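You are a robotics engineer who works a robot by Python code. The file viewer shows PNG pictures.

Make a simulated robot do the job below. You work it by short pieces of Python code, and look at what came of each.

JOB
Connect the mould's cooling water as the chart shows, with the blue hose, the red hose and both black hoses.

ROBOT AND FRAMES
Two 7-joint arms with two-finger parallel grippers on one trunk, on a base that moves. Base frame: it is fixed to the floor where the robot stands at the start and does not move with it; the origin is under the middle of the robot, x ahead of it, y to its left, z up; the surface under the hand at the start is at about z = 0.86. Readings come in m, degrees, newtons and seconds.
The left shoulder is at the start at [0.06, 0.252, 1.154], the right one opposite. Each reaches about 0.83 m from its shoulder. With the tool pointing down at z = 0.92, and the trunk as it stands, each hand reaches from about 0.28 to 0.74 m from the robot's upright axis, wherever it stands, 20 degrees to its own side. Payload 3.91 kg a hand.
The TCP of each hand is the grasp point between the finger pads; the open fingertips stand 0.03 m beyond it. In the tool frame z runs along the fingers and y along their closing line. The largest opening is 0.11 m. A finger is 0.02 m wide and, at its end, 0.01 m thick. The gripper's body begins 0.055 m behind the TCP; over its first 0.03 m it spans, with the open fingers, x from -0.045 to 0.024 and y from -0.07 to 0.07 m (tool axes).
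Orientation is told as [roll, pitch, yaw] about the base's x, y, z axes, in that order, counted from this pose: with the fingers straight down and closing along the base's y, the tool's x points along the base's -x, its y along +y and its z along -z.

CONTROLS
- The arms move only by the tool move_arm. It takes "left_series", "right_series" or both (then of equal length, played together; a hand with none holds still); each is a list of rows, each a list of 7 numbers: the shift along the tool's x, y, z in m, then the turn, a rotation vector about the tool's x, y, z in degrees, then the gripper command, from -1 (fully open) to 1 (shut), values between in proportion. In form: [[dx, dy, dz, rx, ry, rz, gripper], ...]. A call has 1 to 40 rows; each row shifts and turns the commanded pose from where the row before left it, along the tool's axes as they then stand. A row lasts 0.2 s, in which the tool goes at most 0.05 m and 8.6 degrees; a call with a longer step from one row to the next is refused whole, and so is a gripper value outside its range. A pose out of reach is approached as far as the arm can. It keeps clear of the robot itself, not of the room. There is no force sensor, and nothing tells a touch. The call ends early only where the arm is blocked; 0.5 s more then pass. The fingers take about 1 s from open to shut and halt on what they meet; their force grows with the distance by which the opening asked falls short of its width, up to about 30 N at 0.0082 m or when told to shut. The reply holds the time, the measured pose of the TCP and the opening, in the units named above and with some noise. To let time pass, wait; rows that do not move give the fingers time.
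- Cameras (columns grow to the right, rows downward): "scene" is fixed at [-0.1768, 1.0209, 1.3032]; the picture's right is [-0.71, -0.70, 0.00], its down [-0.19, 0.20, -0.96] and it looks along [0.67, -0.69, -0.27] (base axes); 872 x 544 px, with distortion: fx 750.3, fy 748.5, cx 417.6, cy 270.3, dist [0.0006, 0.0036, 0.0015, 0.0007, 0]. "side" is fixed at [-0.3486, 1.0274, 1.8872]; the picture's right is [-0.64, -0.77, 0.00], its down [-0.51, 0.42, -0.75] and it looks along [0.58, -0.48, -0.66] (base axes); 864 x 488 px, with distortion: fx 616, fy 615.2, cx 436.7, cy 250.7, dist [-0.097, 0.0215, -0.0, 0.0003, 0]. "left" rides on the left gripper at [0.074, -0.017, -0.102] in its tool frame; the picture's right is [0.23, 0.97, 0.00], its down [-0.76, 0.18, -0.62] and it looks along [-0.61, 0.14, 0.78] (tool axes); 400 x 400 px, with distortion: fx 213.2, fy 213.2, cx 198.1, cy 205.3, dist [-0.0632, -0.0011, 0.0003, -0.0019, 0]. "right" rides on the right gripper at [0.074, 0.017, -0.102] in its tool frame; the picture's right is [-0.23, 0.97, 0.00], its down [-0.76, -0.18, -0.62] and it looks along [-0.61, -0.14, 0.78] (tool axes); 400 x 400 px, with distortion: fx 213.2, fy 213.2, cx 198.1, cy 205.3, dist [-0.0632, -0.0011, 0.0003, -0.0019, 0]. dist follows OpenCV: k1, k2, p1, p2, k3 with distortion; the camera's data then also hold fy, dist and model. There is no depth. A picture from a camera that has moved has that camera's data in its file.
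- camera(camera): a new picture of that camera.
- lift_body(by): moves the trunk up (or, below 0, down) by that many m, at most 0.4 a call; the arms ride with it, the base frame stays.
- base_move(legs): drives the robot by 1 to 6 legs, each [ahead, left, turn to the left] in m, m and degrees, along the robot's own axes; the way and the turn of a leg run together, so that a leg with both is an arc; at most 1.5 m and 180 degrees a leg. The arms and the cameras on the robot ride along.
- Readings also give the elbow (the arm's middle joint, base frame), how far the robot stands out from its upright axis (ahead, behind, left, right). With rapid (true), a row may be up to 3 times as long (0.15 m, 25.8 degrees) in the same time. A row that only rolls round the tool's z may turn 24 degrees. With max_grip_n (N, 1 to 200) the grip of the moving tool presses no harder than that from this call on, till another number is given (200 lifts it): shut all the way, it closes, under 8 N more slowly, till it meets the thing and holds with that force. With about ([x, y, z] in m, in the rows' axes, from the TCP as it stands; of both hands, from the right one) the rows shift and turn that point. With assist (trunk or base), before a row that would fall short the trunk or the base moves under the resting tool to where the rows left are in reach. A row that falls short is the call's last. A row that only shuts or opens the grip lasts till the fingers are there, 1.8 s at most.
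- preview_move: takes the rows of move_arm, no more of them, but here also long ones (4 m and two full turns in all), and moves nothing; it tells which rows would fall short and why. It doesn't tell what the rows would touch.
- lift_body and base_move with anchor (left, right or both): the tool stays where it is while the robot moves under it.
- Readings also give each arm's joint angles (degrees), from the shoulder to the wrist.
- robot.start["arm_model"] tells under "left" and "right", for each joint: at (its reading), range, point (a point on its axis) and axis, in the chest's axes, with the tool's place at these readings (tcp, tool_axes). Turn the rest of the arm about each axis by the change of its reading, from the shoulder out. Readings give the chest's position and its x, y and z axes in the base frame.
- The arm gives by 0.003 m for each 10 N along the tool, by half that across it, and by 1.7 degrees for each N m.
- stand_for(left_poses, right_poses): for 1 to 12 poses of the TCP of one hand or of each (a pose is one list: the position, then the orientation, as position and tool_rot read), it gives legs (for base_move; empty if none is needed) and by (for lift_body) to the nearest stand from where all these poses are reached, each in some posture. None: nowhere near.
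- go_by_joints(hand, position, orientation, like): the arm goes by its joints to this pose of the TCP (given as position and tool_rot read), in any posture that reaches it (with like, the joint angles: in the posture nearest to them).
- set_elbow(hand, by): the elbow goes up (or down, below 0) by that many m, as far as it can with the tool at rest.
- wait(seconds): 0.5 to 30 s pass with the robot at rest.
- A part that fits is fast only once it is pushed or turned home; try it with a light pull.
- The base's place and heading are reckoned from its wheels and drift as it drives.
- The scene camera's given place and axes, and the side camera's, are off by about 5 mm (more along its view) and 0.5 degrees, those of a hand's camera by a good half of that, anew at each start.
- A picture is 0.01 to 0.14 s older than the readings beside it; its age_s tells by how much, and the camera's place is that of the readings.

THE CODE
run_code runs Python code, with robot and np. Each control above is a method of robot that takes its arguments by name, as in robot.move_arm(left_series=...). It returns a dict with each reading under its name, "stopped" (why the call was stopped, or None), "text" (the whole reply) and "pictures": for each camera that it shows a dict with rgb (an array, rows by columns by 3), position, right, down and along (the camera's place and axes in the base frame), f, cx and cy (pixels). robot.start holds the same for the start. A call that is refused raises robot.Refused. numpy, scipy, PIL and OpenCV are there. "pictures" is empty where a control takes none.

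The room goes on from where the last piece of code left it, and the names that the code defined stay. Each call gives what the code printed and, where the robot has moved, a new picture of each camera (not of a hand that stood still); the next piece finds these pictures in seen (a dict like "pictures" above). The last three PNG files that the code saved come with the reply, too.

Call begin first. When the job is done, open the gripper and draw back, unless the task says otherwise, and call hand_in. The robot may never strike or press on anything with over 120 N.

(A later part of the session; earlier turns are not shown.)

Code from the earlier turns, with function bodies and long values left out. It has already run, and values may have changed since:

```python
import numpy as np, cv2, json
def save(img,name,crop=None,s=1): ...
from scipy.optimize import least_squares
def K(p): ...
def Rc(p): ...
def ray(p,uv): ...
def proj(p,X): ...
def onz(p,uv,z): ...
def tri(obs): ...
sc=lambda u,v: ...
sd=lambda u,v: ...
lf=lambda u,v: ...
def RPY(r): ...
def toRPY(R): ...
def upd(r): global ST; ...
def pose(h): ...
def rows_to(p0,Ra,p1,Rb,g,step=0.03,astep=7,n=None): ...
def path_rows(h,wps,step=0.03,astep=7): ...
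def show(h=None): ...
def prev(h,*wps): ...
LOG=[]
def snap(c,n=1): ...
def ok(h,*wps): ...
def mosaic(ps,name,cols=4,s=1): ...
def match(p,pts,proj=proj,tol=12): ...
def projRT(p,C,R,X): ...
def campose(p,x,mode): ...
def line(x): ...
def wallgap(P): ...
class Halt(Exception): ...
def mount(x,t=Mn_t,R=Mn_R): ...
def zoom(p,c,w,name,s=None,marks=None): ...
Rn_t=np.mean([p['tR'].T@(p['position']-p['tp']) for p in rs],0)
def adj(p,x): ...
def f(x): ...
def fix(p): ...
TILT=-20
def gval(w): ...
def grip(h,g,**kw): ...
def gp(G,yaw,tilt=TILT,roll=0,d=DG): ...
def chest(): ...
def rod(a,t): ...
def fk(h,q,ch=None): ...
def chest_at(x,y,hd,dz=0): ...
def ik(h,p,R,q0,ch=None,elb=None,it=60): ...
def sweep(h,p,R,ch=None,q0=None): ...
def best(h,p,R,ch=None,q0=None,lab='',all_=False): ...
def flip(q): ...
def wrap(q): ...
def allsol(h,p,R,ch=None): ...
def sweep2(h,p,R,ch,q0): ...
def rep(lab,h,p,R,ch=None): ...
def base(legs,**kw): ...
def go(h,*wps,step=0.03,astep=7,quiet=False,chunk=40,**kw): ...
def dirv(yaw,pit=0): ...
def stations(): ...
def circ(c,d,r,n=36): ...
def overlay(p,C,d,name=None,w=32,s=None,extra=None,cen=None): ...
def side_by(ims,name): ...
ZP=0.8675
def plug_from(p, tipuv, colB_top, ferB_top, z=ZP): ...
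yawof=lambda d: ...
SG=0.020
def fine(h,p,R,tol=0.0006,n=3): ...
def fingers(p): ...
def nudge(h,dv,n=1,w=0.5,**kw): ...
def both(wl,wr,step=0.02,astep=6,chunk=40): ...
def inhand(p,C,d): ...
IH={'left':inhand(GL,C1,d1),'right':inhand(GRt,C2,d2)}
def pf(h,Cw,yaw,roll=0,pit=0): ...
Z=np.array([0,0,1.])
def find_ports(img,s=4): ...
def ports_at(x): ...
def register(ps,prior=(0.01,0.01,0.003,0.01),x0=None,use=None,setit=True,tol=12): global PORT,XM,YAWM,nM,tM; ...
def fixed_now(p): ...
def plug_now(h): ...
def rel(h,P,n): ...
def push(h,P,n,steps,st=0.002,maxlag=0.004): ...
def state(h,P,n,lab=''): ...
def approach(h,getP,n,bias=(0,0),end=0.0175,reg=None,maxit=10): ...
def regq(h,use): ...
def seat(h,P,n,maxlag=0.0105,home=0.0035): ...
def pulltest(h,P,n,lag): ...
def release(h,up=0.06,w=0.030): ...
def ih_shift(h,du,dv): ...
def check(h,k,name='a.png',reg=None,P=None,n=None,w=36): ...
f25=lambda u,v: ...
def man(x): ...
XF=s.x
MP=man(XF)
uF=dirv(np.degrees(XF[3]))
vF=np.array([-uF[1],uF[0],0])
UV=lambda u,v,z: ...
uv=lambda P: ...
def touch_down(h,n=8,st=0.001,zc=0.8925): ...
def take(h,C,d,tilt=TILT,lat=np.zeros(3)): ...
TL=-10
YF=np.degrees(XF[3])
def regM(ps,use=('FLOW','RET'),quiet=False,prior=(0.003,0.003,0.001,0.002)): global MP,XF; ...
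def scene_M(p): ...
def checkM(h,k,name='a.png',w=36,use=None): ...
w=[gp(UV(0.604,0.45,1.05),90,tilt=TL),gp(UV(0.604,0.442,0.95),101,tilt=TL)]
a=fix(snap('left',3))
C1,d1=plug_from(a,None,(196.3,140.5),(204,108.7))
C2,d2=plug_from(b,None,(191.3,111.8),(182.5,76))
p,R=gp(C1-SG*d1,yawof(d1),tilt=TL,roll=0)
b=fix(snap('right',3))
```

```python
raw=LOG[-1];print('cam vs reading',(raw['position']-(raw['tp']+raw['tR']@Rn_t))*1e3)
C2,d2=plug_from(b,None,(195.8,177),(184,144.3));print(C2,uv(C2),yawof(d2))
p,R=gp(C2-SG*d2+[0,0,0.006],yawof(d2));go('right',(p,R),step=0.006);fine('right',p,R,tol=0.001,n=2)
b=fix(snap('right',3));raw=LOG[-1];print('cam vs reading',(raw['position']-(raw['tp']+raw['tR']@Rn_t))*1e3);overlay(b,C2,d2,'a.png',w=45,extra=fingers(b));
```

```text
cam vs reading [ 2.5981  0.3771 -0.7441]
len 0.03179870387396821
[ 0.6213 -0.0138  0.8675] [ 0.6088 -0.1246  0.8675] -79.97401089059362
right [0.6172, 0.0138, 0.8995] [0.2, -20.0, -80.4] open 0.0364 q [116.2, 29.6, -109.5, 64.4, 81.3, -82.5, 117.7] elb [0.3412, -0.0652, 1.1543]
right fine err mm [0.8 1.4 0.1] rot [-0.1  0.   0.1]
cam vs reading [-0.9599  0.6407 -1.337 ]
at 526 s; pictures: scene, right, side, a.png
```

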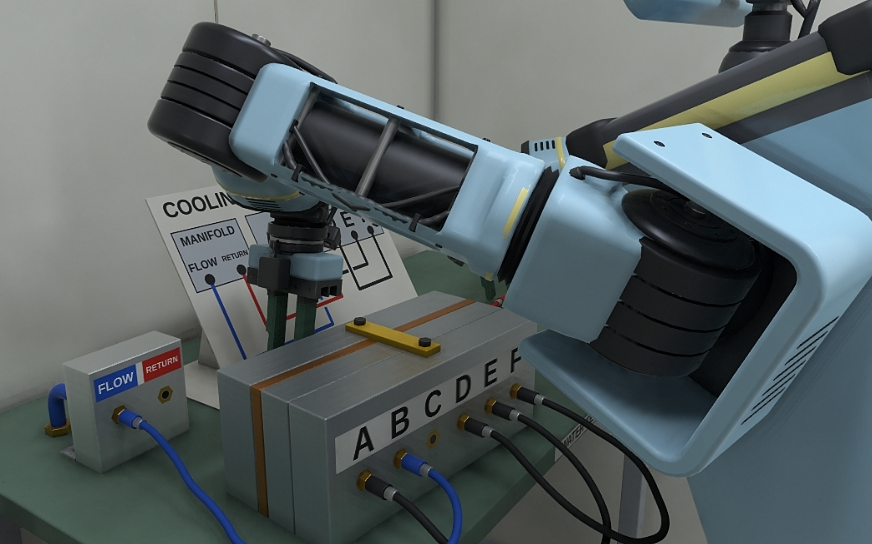

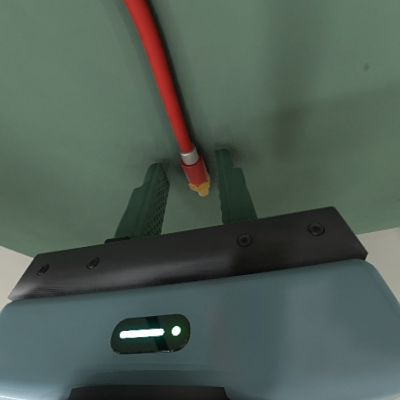

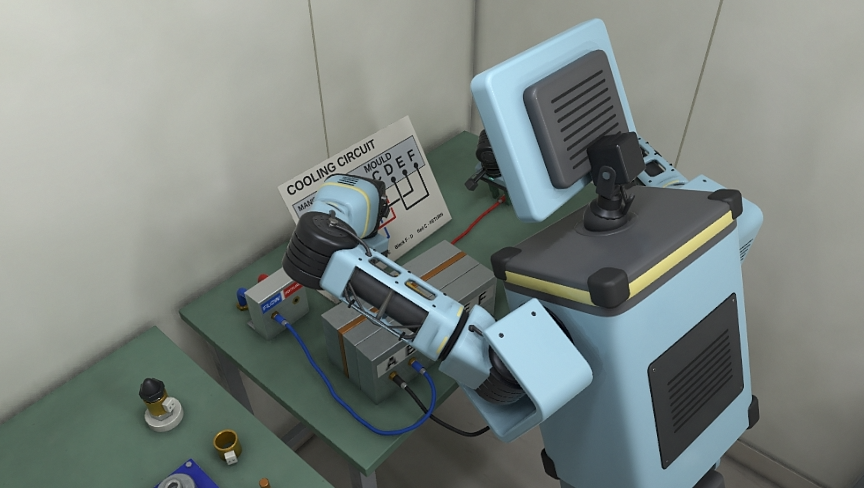

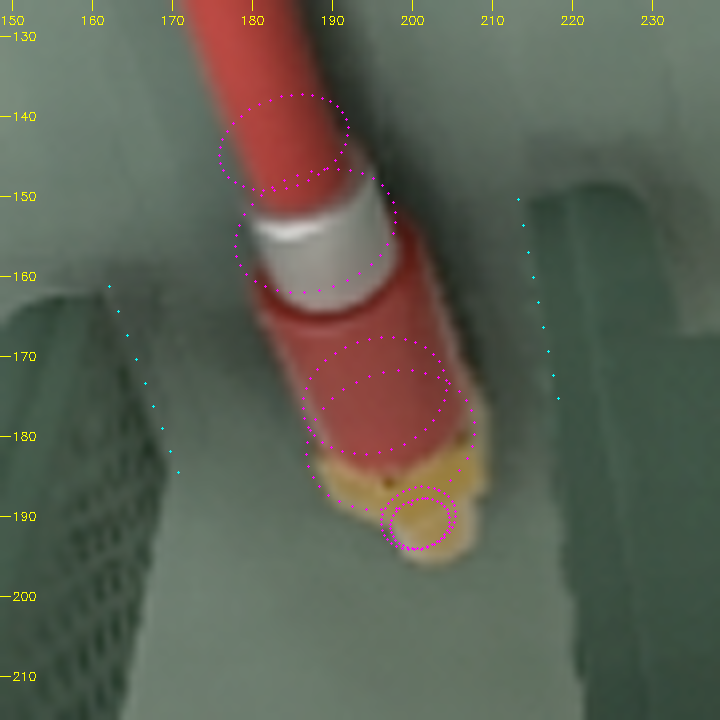

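```python
C2,d2=plug_from(b,None,(197.8,184.5),(186.8,152.3));print(C2,uv(C2),yawof(d2))
C2=(C2+np.array([0.6237,-0.0175,ZP]))/2
b=take('right',C2,d2)
p,R=pose('right');go('right',(p+0.006*Z,R),(p+0.008*Z-0.10*vF+0.008*uF,R),step=0.01,chunk=4)
b=fix(snap('right',3));overlay(b,*plug_now('right'),'a.png',w=40)
go('left',gp(UV(0.607,0.345,0.95),101,tilt=TL),step=0.02)
a=fix(snap('left',3));zoom(a,(200,130),50,'b.png',8);
```

```text
len 0.032638354389406175
[ 0.6226 -0.017   0.8675] [ 0.6095 -0.128   0.8675] -80.11510657670055
plan [0.6182 0.0111 0.8916]
right fine err mm [-2.9  0.7  0.4] rot [ 0.1 -0.1  0. ]
right [(0.8941, 0.9), (0.8932, 1.0), (0.892, 0.8), (0.892, 1.8)]
right opening 0.0145
right in hand [-0.0183 -0.0004  0.0327] 19.899838696650416
right [0.6461, -0.0888, 0.8997] [0.2, -19.9, -80.1] open 0.0145 q [114.4, 31.5, -109.8, 47.7, 83.3, -77.8, 99.8] elb [0.3361, -0.0726, 1.1518]
left [0.5375, 0.4431, 0.9725] [-0.2, -9.9, 100.8] open 0.0305 q [132.9, 13.7, -119.5, 77.5, -70.2, 79.9, -23.5] elb [0.3489, 0.6345, 1.2512]
b.png origin 149.5 79.5 scale 8
at 542 s; pictures: scene, right, left, side, a.png, b.png
```

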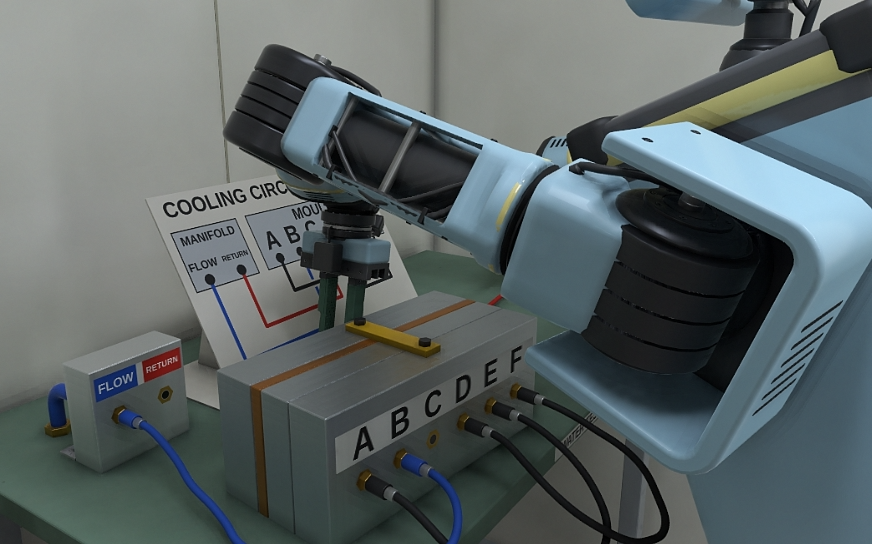

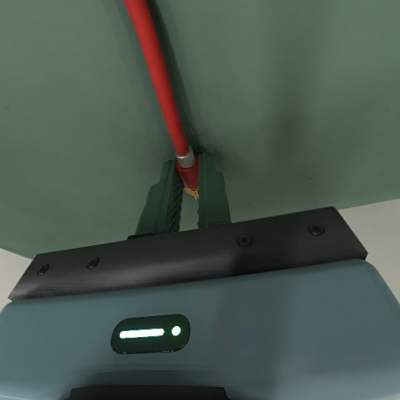

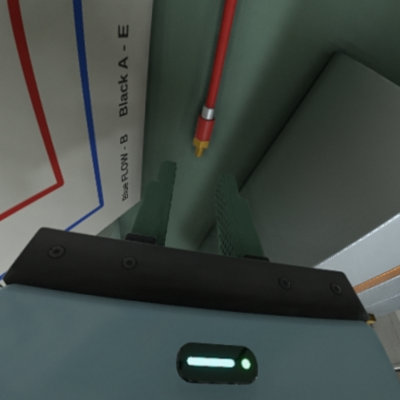

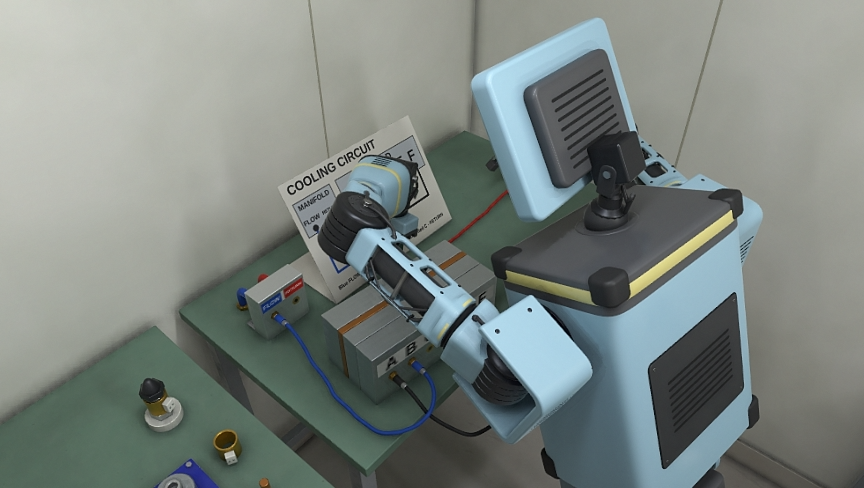

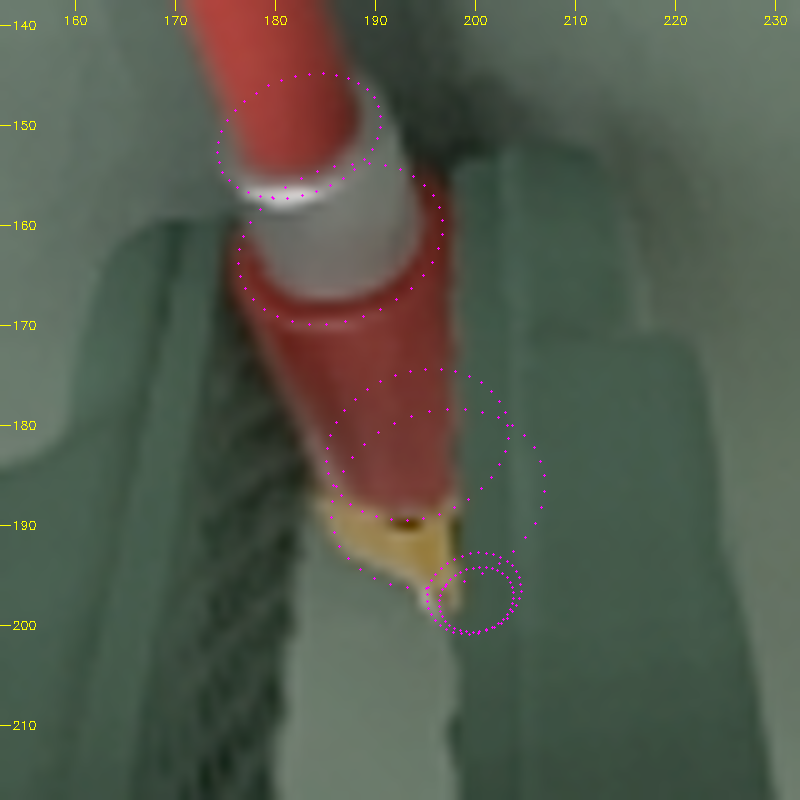

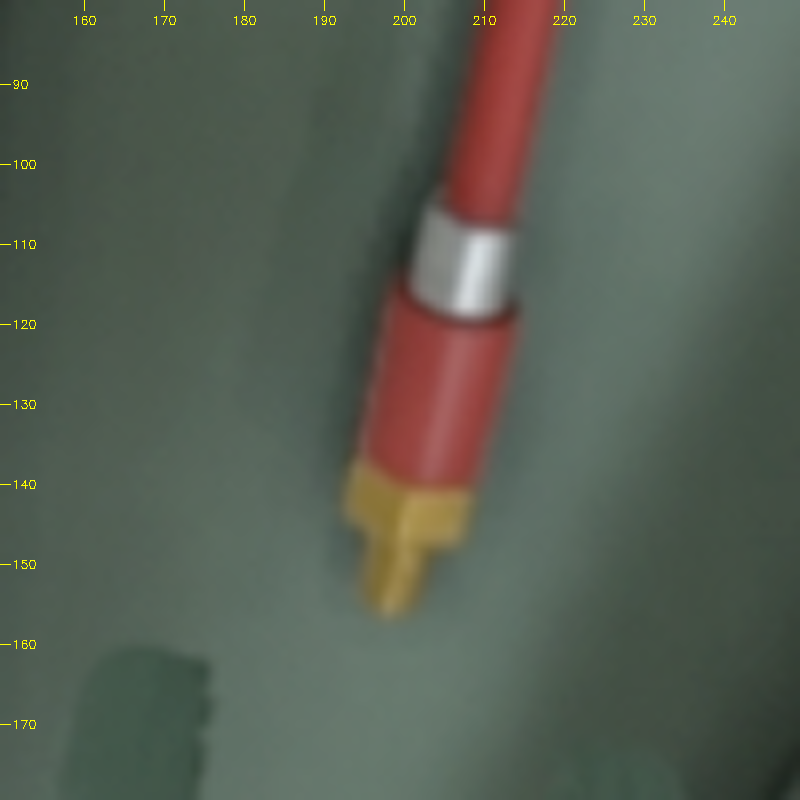

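```python
ih_shift('right',0,-1.0)
C1,d1=plug_from(a,None,(201.3,140.5),(208.7,107.8));print(C1,uv(C1),yawof(d1))
for q in [(240,186),(290,113),(337,50)]: print('mould foot',uv(onz(a,q,0.86)))
for q in [(325,259),(399,203)]: print('mould top edge',uv(onz(a,q,1.0)))
RL=3
p,R=gp(C1-SG*d1,yawof(d1),tilt=TL,roll=RL);print([uv(p+R@np.array([x,0.056,z])).round(3) for x in(-0.045,0.024) for z in(-0.055,-0.10)])
go('left',gp(C1-SG*d1+[0,0,0.07],yawof(d1),tilt=TL,roll=RL),gp(C1-SG*d1+[0,0,0.014],yawof(d1),tilt=TL,roll=RL),step=0.008,chunk=2)
a=fix(snap('left',3));overlay(a,C1,d1,'a.png',w=55,extra=fingers(a));
```

```text
right [-0.0177 -0.0003  0.0332]
len 0.031984359371265654
[0.5286 0.4639 0.8675] [0.603  0.362  0.8675] 102.83555141047104
mould foot [0.5389 0.4132 0.86  ]
mould foot [0.5282 0.3126 0.86  ]
mould foot [0.5186 0.2552 0.86  ]
mould top edge [0.5324 0.3342 1.    ]
mould top edge [0.5331 0.2855 1.    ]
[array([0.551, 0.37 , 0.958]), array([0.554, 0.362, 1.002]), array([0.554, 0.302, 0.946]), array([0.556, 0.294, 0.99 ])]
left [0.5347, 0.44, 0.9091] [3.2, -9.8, 102.7] open 0.0305 q [127.7, 11.5, -122.6, 74.0, -69.1, 76.1, -23.0] elb [0.3604, 0.6227, 1.2086]
at 546 s; pictures: scene, left, side, a.png
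```

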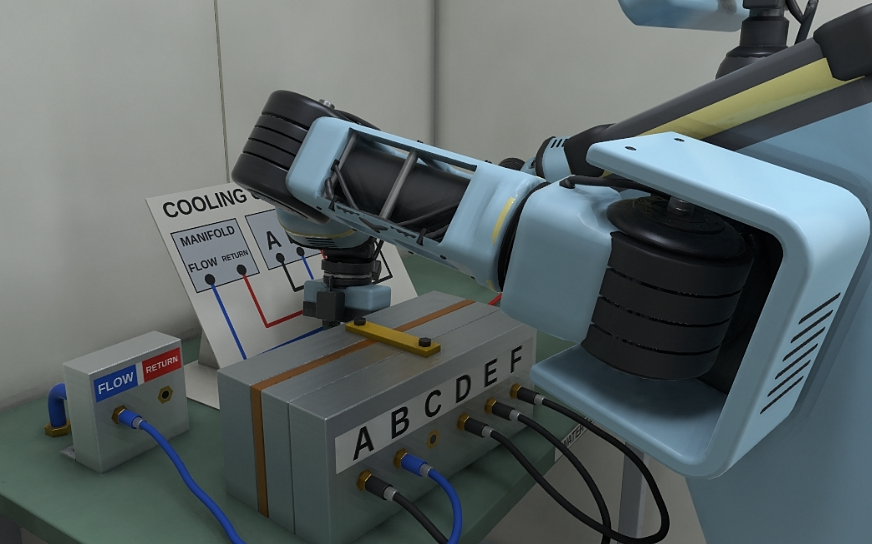

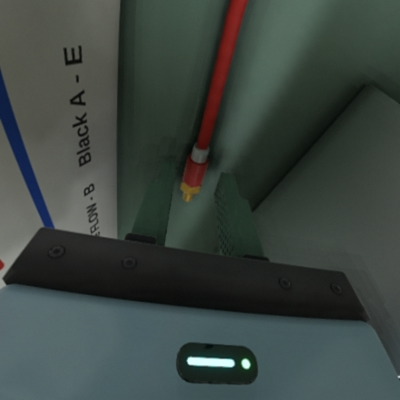

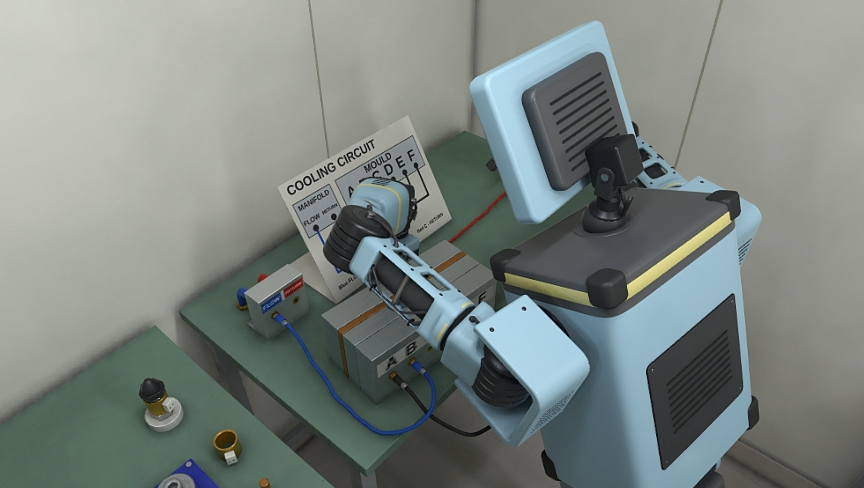

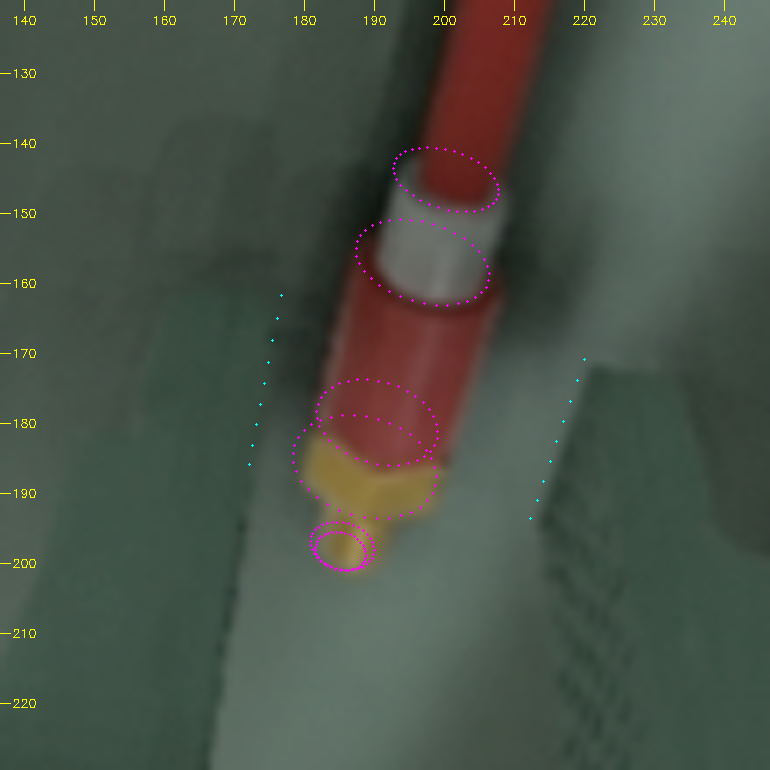

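```python
def take(h,C,d,tilt=TILT,lat=np.zeros(3),roll=0):
    p,R=gp(C+lat-SG*d,yawof(d),tilt=tilt,roll=roll);zc=0.86+0.03*np.cos(np.radians(tilt))+0.01*abs(np.sin(np.radians(tilt)))+0.017*abs(np.sin(np.radians(roll)))
    p=p+R[:,2]*(p[2]-zc)/(-R[2,2]);print('plan',p)
    p=p+[0,0,0.003];go(h,(p,R),step=0.006,quiet=True);fine(h,p,R,tol=0.001,n=2)
    touch_down(h,8,zc=zc+0.001);nudge(h,[0,0,0.0015]);grip(h,1.0)
    a=fix(snap(h,3));c=a['tR'].T@(C-a['tp']);dd=a['tR'].T@d
    c[1]={'left':0.0004,'right':-0.0004}[h];dd[1]=0;dd/=np.linalg.norm(dd);IH[h]=(c,dd);print(h,'in hand',c,np.degrees(np.arctan2(dd[2],-dd[0])));return a
grip('left',gval(0.024))
a=take('left',C1-0.0006*uF,dirv(yawof(d1)-0.7),tilt=TL,roll=RL)
both([gp(UV(0.611,0.344,0.90),102,tilt=TL,roll=RL),gp(UV(0.615,0.35,0.96),101,tilt=TL)],[gp(UV(0.618,-0.19,0.89),-80),gp(UV(0.615,-0.17,0.93),-80)],step=0.012,chunk=4)
a=fix(snap('left',3));overlay(a,*plug_now('left'),'a.png',w=40)
both([gp(UV(0.615,0.47,0.965),75,tilt=TL),gp(UV(0.63,0.553,0.96),YF,tilt=TL)],[gp(UV(0.60,-0.03,0.95),-80),gp(UV(0.59,0.10,0.96),-80)],step=0.015,astep=5,chunk=6)
```

```text
left opening 0.0245
plan [0.5344 0.4403 0.8922]
left fine err mm [ 1.2 -0.4  0.7] rot [ 0.2 -0.1 -0.1]
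left [(0.8929, -0.6), (0.8915, -1.0), (0.8915, 0.0), (0.8914, 0.9), (0.8914, 1.9)]
left opening 0.0141
left in hand [-0.0197  0.0004  0.0278] 9.814392947105636
left [0.5428, 0.4509, 0.9845] [0.3, -10.1, 101.2] open 0.0141 q [133.9, 14.0, -119.5, 76.0, -68.9, 81.4, -25.3] elb [0.3476, 0.6341, 1.2535]
right [0.6336, -0.0469, 0.9539] [-0.2, -20.2, -80.0] open 0.0145 q [120.9, 32.8, -109.2, 58.4, 83.4, -85.1, 106.7] elb [0.3322, -0.079, 1.1799]
left [0.5181, 0.6555, 0.9849] [-0.1, -10.1, 10.4] open 0.0141 q [141.0, 51.9, -122.7, 100.4, -84.7, 69.9, -125.4] elb [0.242, 0.8266, 1.2403]
right [0.5615, 0.2129, 0.9871] [0.0, -19.6, -80.0] open 0.0145 q [125.6, 12.8, -105.6, 73.1, 91.0, -95.4, 138.7] elb [0.3665, 0.0343, 1.2086]
at 568 s; pictures: scene, right, left, side, a.png
```

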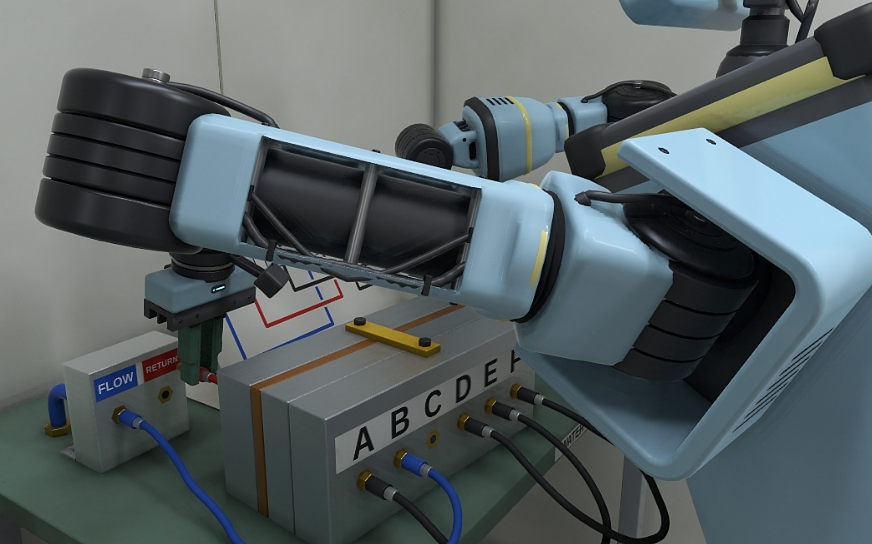

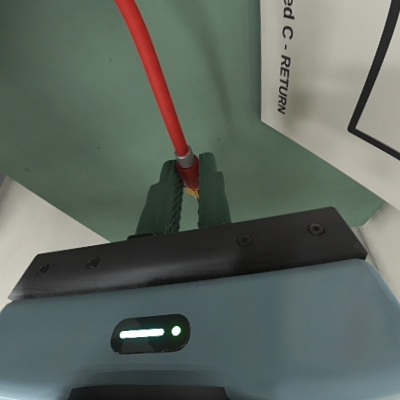

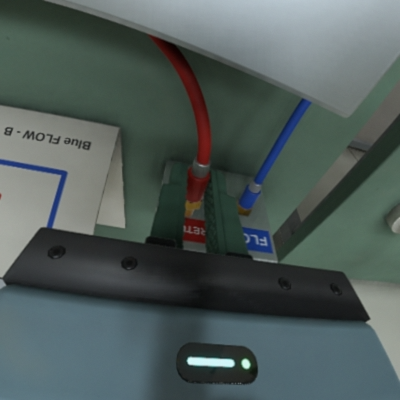

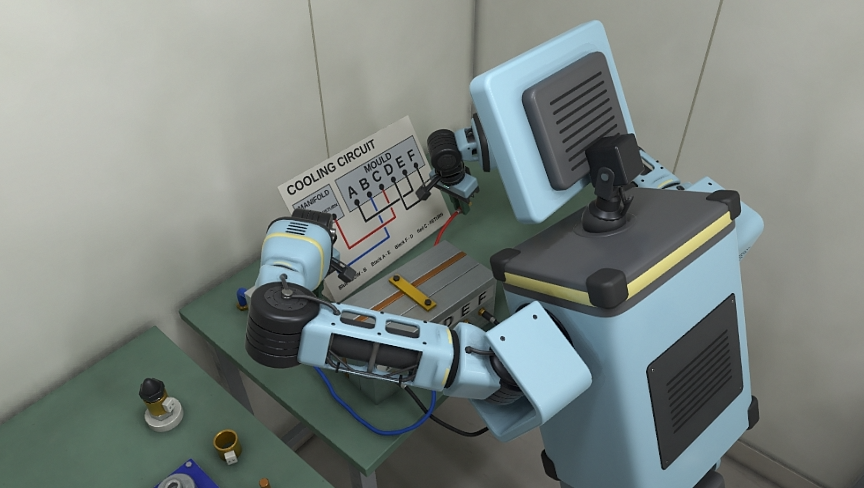

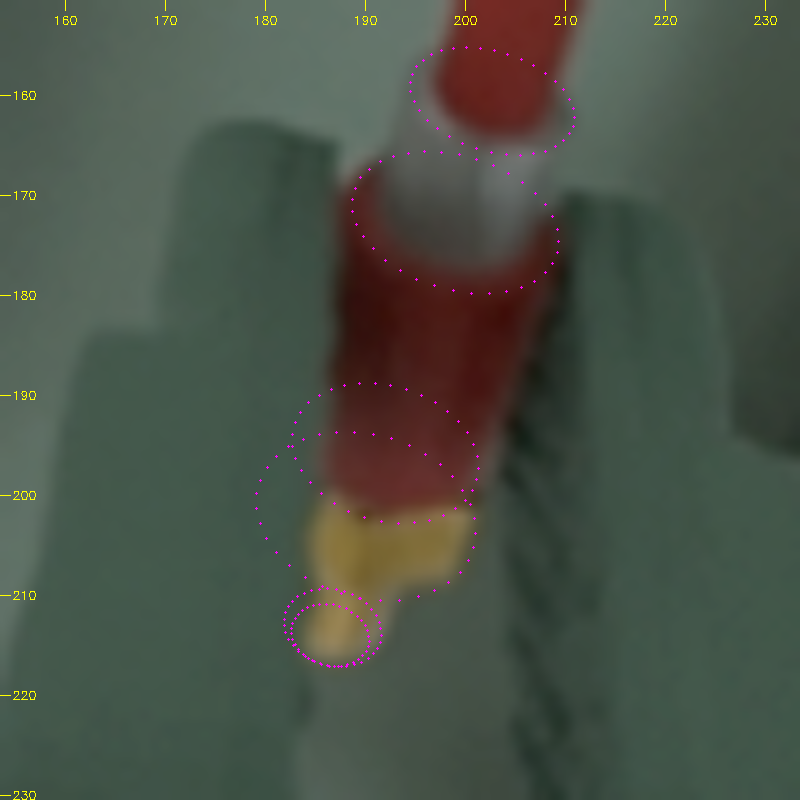

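```python
ih_shift('left',0,-0.8)
both([pf('left',MP['RET']-0.035*uF+0.035*vF+0.03*Z,YF)],[gp(UV(0.59,0.135,0.96),-80)],step=0.012)
VM=[fix(snap('left',2))]
for off in [-0.03*uF+0.03*vF+0.02*Z,-0.032*uF-0.0*vF+0.025*Z,-0.03*uF-0.05*vF+0.012*Z]:
    go('left',pf('left',MP['RET']+off,YF),step=0.012,quiet=True);VM.append(fix(snap('left',2)))
for p in VM: print(match(p,{'RET':MP['RET']}),proj(p,MP['RET']).round(1))
regM(VM,('RET',),prior=(0.005,0.005,0.001,0.001))
p,R=pf('left',MP['RET']-0.026*uF,YF);go('left',(p,R),step=0.008);fine('left',p,R,tol=0.001,n=2)
a,s1=checkM('left','RET')
```

```text
left [-0.0193  0.0003  0.0281]
left [0.5179, 0.6915, 0.9749] [0.4, -9.8, 10.2] open 0.0141 q [139.9, 55.5, -123.1, 98.4, -85.6, 69.9, -130.5] elb [0.2321, 0.8392, 1.2263]
right [0.5561, 0.2476, 0.9841] [0.3, -20.0, -80.2] open 0.0145 q [124.7, 8.1, -104.6, 70.6, 90.8, -96.3, 141.1] elb [0.3664, 0.0599, 1.2033]
{} [149.  196.9]
{} [154.5 199.9]
{} [183.9 202.5]
{} [235.9 222.9]
no port seen
left [0.5351, 0.6592, 0.9436] [0.0, -9.9, 10.3] open 0.0141 q [134.6, 49.6, -123.2, 95.5, -86.7, 65.4, -126.9] elb [0.2581, 0.819, 1.2234]
left fine err mm [-1.1  1.2  1.5] rot [-0.2 -0.3  0. ]
left tip rel port: along -10.2 left -1.5 up -1.7 mm | collar gap 25.2 | yaw err -0.0 pitch -0.3
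at 579 s; pictures: scene, right, left, side, a.png
```

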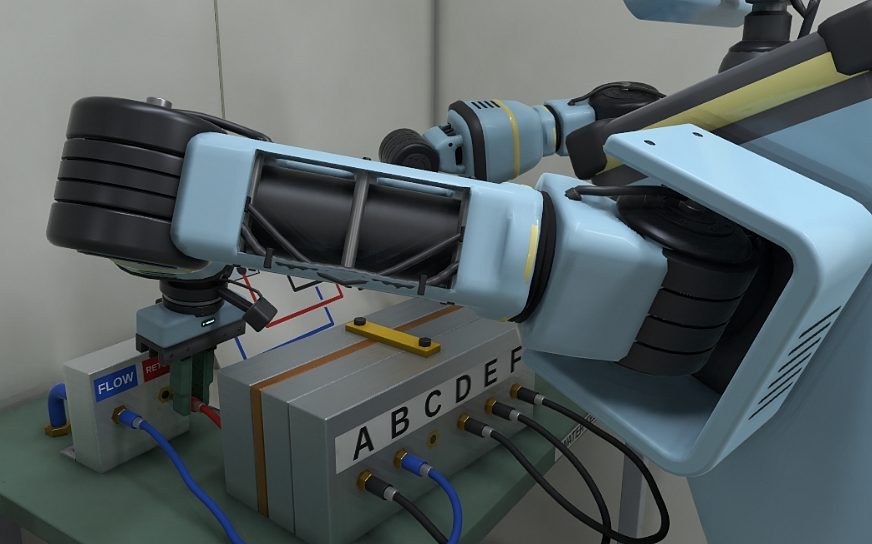

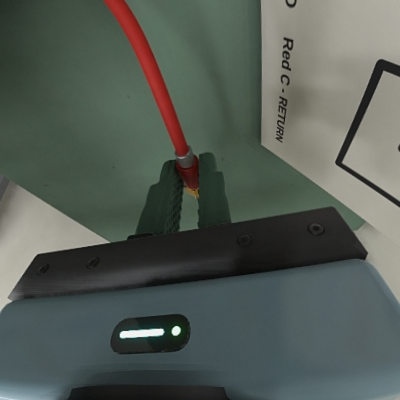

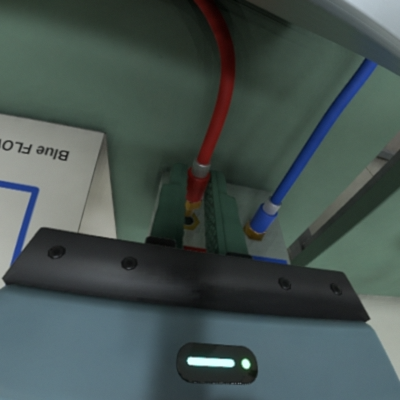

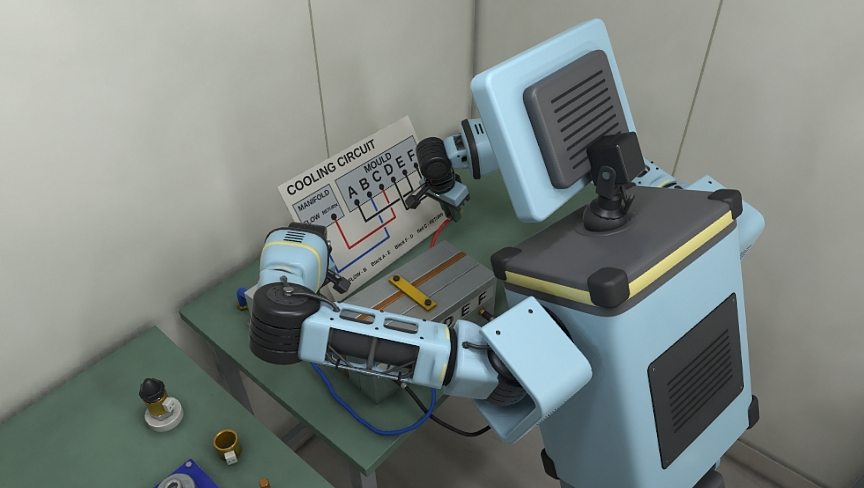

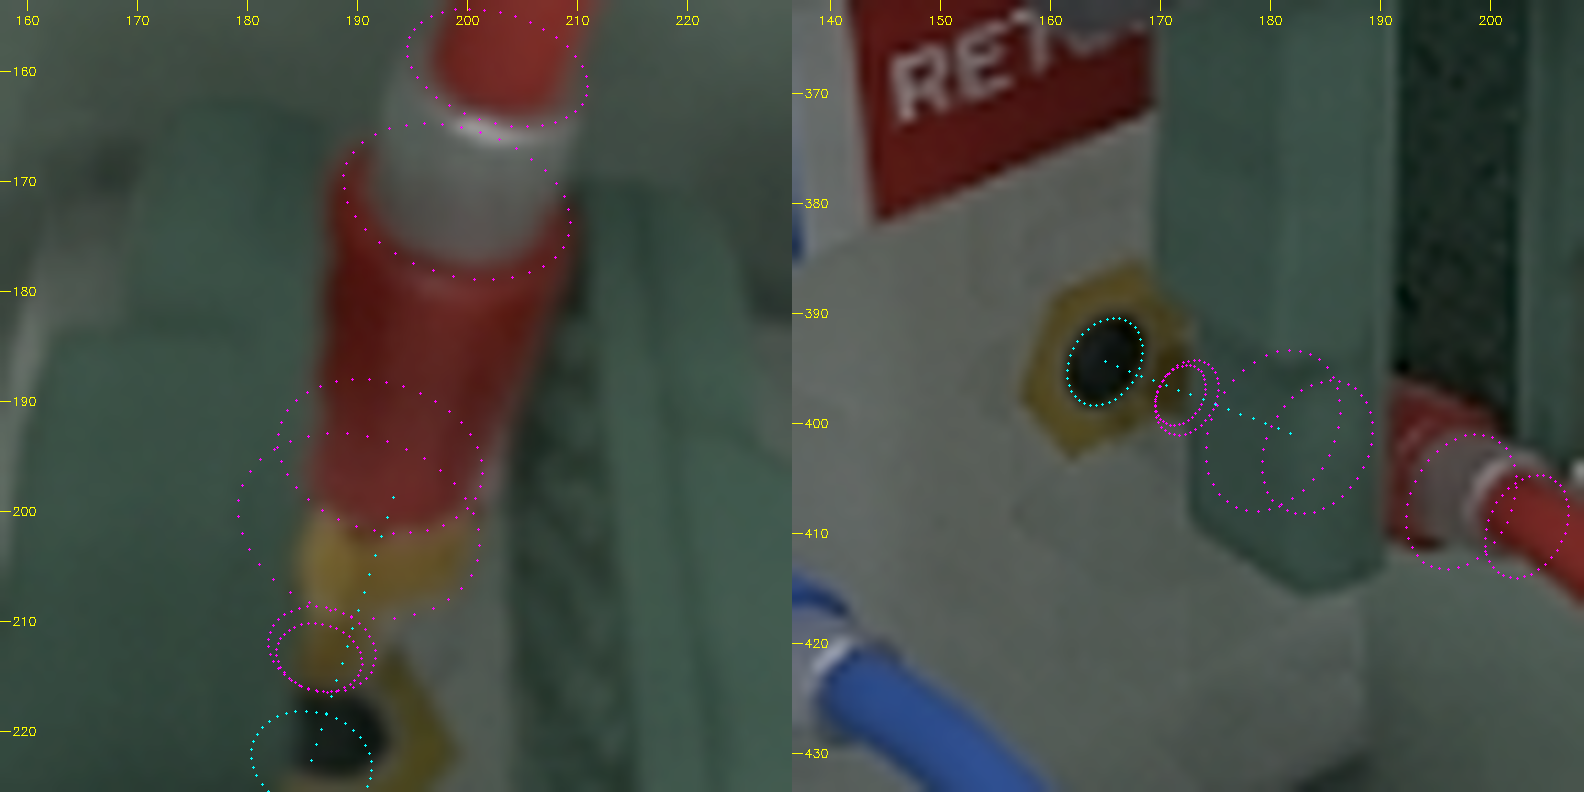

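```python
C,d=plug_now('left');Xf=C-0.0395*d;px=proj(s1,Xf)+np.array([-1.0+0.6,-1.8+0.6])
s=least_squares(lambda x:np.r_[(proj(a,MP['RET']+x)-[187.5,220.0])/0.4,(proj(s1,Xf-x)-px)/0.6,x/[0.004,0.004,0.002]],np.zeros(3));print(s.x*1e3,s.fun)
XF[:3]+=s.x;MP=man(XF)
ok_=approach('left',lambda:MP['RET'],uF,bias=(0,0),end=0.020)
a,s1=checkM('left','RET')
```

```text
[-2.3673  0.4853 -1.043 ] [-0.0172  0.5937 -0.6304 -0.7818 -0.5918  0.1213 -0.5215]
  gap 23.0 left -2.4 up -0.6
  gap 20.6 left -0.0 up -0.7
left tip rel port: along -5.6 left -0.0 up -0.7 mm | collar gap 20.6 | yaw err -0.0 pitch -0.3
at 580 s; pictures: scene, side, a.png
```

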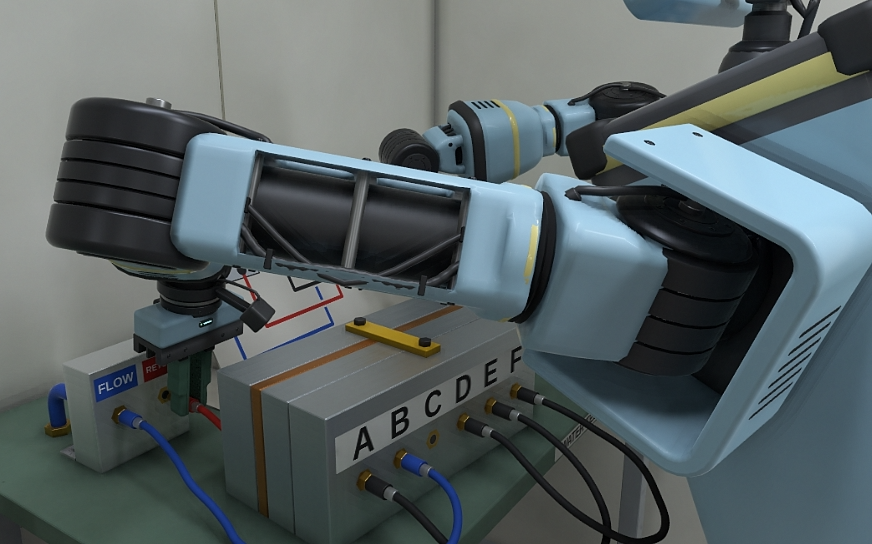

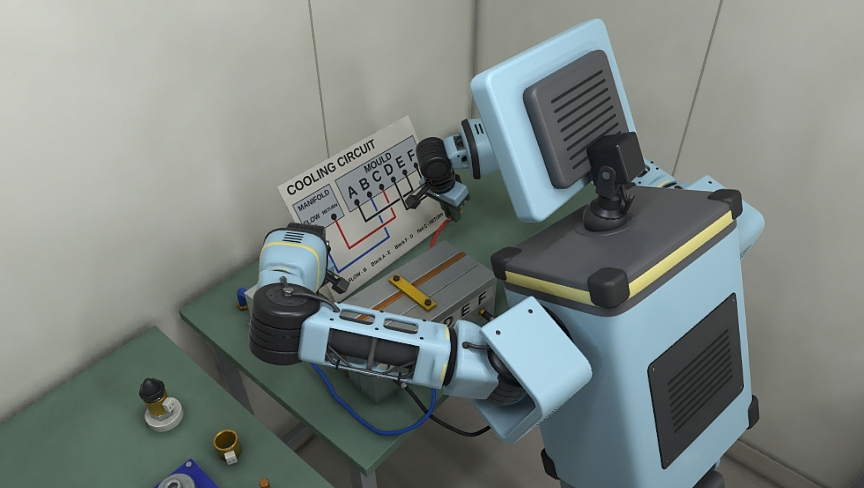

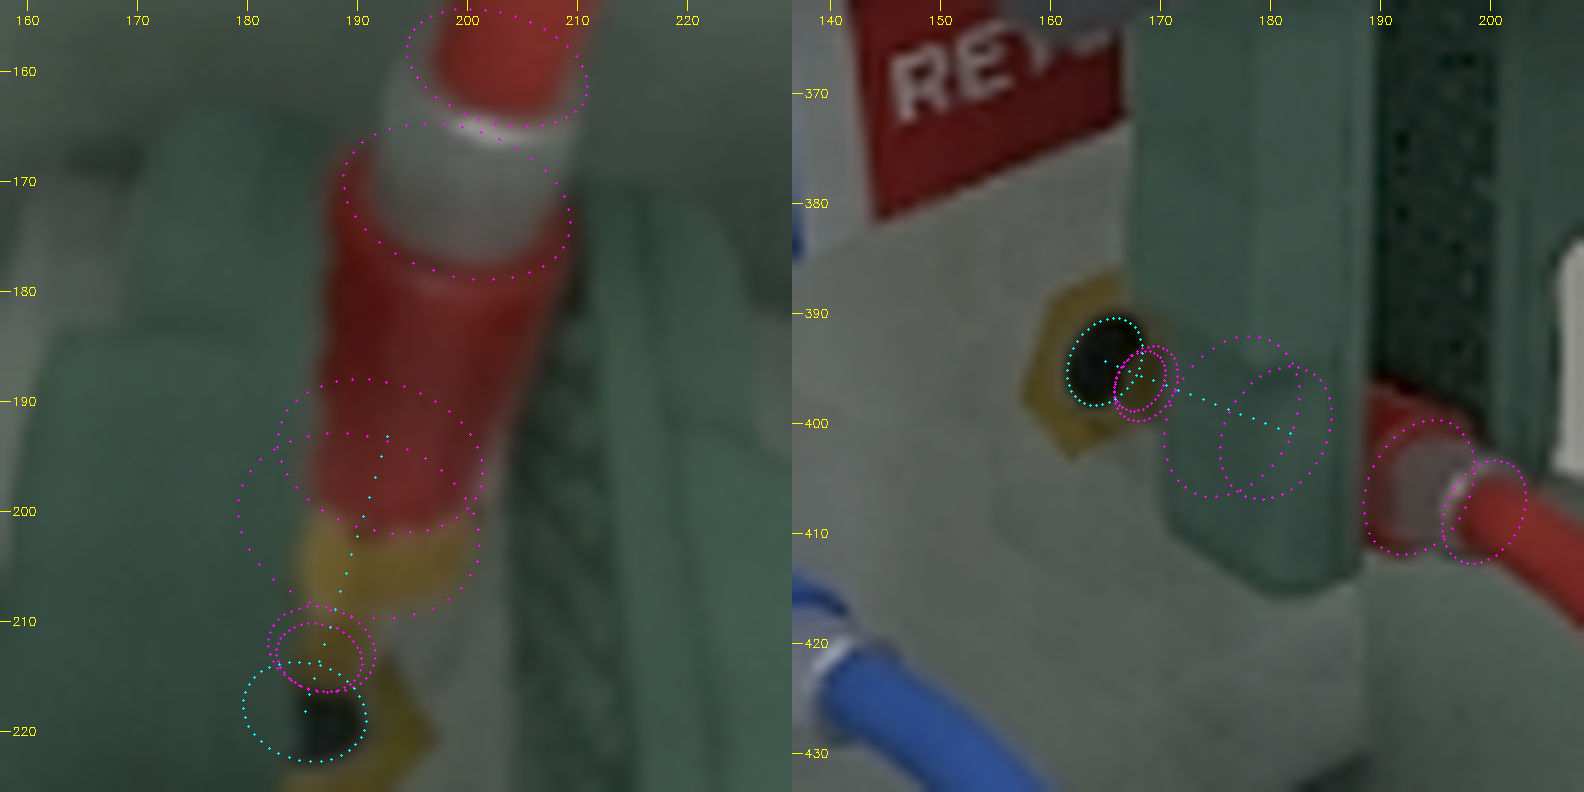

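```python
nudge('left',0.0015*uF+0.0006*Z);state('left',MP['RET'],uF)
lag=seat('left',MP['RET'],uF)
a,s1=checkM('left','RET')
```

```text
gap 18.9 left 1.3 up 1.0 pitch -0.3 open 14.1
  lag 0.4 gap 17.3 left 0.9 up 1.2 pitch -0.3 open 14.1
  lag 2.3 gap 17.2 left 0.6 up -0.4 pitch -0.3 open 14.1
  lag 1.1 gap 14.0 left -0.4 up 1.8 pitch -0.3 open 14.1
  lag 1.2 gap 12.0 left 1.7 up 0.6 pitch -0.4 open 14.1
  lag 1.9 gap 10.8 left 0.6 up 1.2 pitch -0.5 open 14.1
  lag 2.7 gap 9.6 left -0.5 up 0.3 pitch -0.6 open 14.1
  lag 2.6 gap 7.5 left 0.5 up 0.1 pitch -0.6 open 14.1
  lag 3.1 gap 6.0 left -0.1 up 0.4 pitch -0.4 open 14.1
  lag 5.4 gap 6.2 left 0.2 up 1.1 pitch -0.9 open 14.1
  lag 5.3 gap 4.2 left 1.5 up 0.9 pitch -0.9 open 14.1
  lag 7.7 gap 4.6 left 1.2 up 1.1 pitch -1.1 open 14.1
  lag 5.6 gap 0.5 left 0.1 up -0.0 pitch -1.0 open 14.1
  lag 6.5 gap -0.6 left 0.9 up 0.6 pitch -1.1 open 14.1
  lag 8.5 gap -0.6 left 0.9 up 0.7 pitch -1.3 open 14.1
left tip rel port: along 15.6 left 1.0 up 0.4 mm | collar gap -0.6 | yaw err 0.3 pitch -1.3
at 595 s; pictures: scene, left, side, a.png
```

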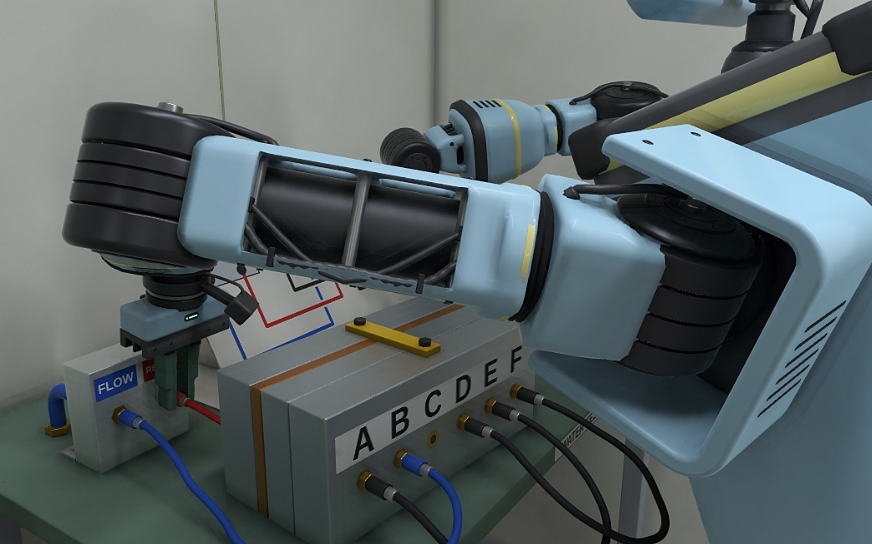

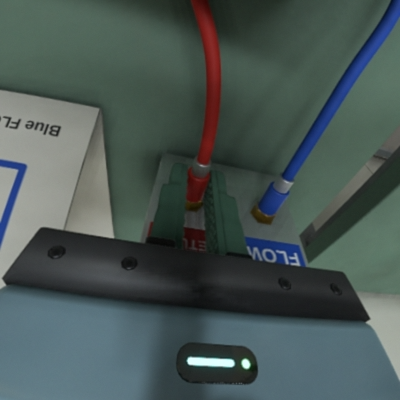

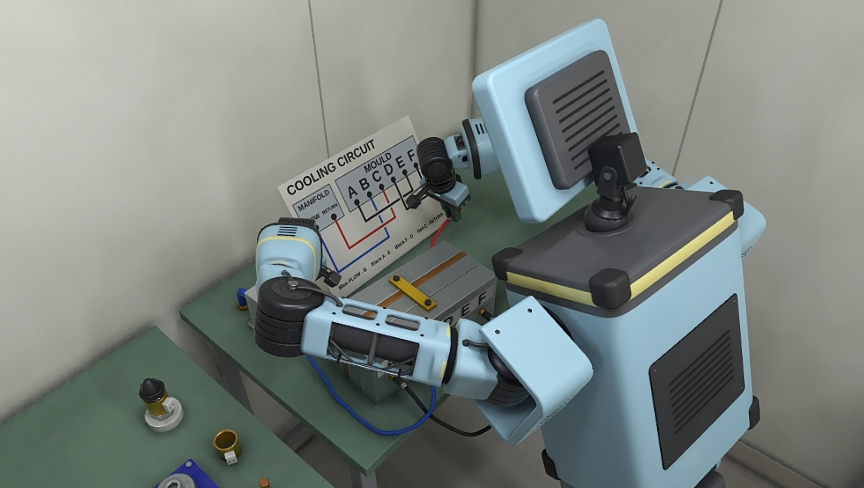

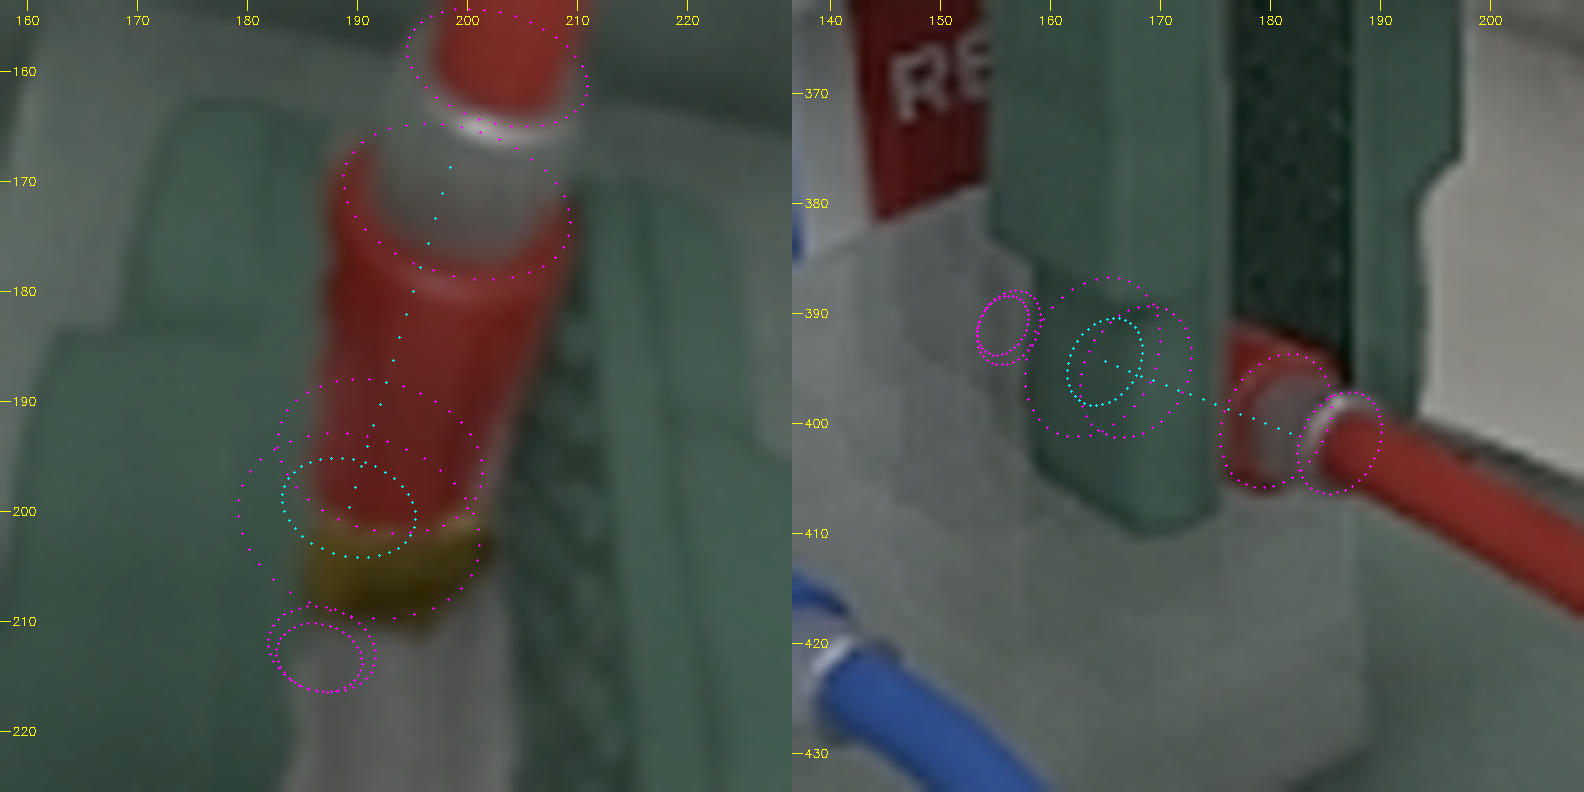

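```python
if not pulltest('left',MP['RET'],uF,lag): raise Halt('out')
release('left');go('left',([0.52,0.68,1.08],[0,-5,10]),([0.52,0.70,1.16],[0,0,10]),step=0.02)
s1=scene_M(snap('scene',3));side_by([overlay(s1,MP[k],uF,w=30,s=10) for k in MP],'a.png')
go('right',gp([0.54,0.27,1.04],-78),gp([0.50,0.31,1.11],-70),gp([0.44,0.36,1.18],-50),step=0.015,astep=4,chunk=4)
base([[-0.06,0.075,0]]);show();print(plug_now('right')[0])
```

```text
home gap -0.6 left 0.9 up 0.7 pitch -1.3 open 14.1
  neutral gap -0.7 left 0.8 up 0.6 pitch -0.5 open 14.1
  pull 4mm gap 0.4 left 0.3 up -0.8 pitch 0.1 open 14.1
  neutral gap 0.4 left 0.3 up -0.7 pitch -0.4 open 14.1
CAME OUT
Traceback (most recent call last):
  File "code84", line 2, in <module>
    if not pulltest('left',MP['RET'],uF,lag): raise Halt('out')
                                              ^^^^^^^^^^^^^^^^^
Halt: out
at 599 s; pictures: scene, side
```

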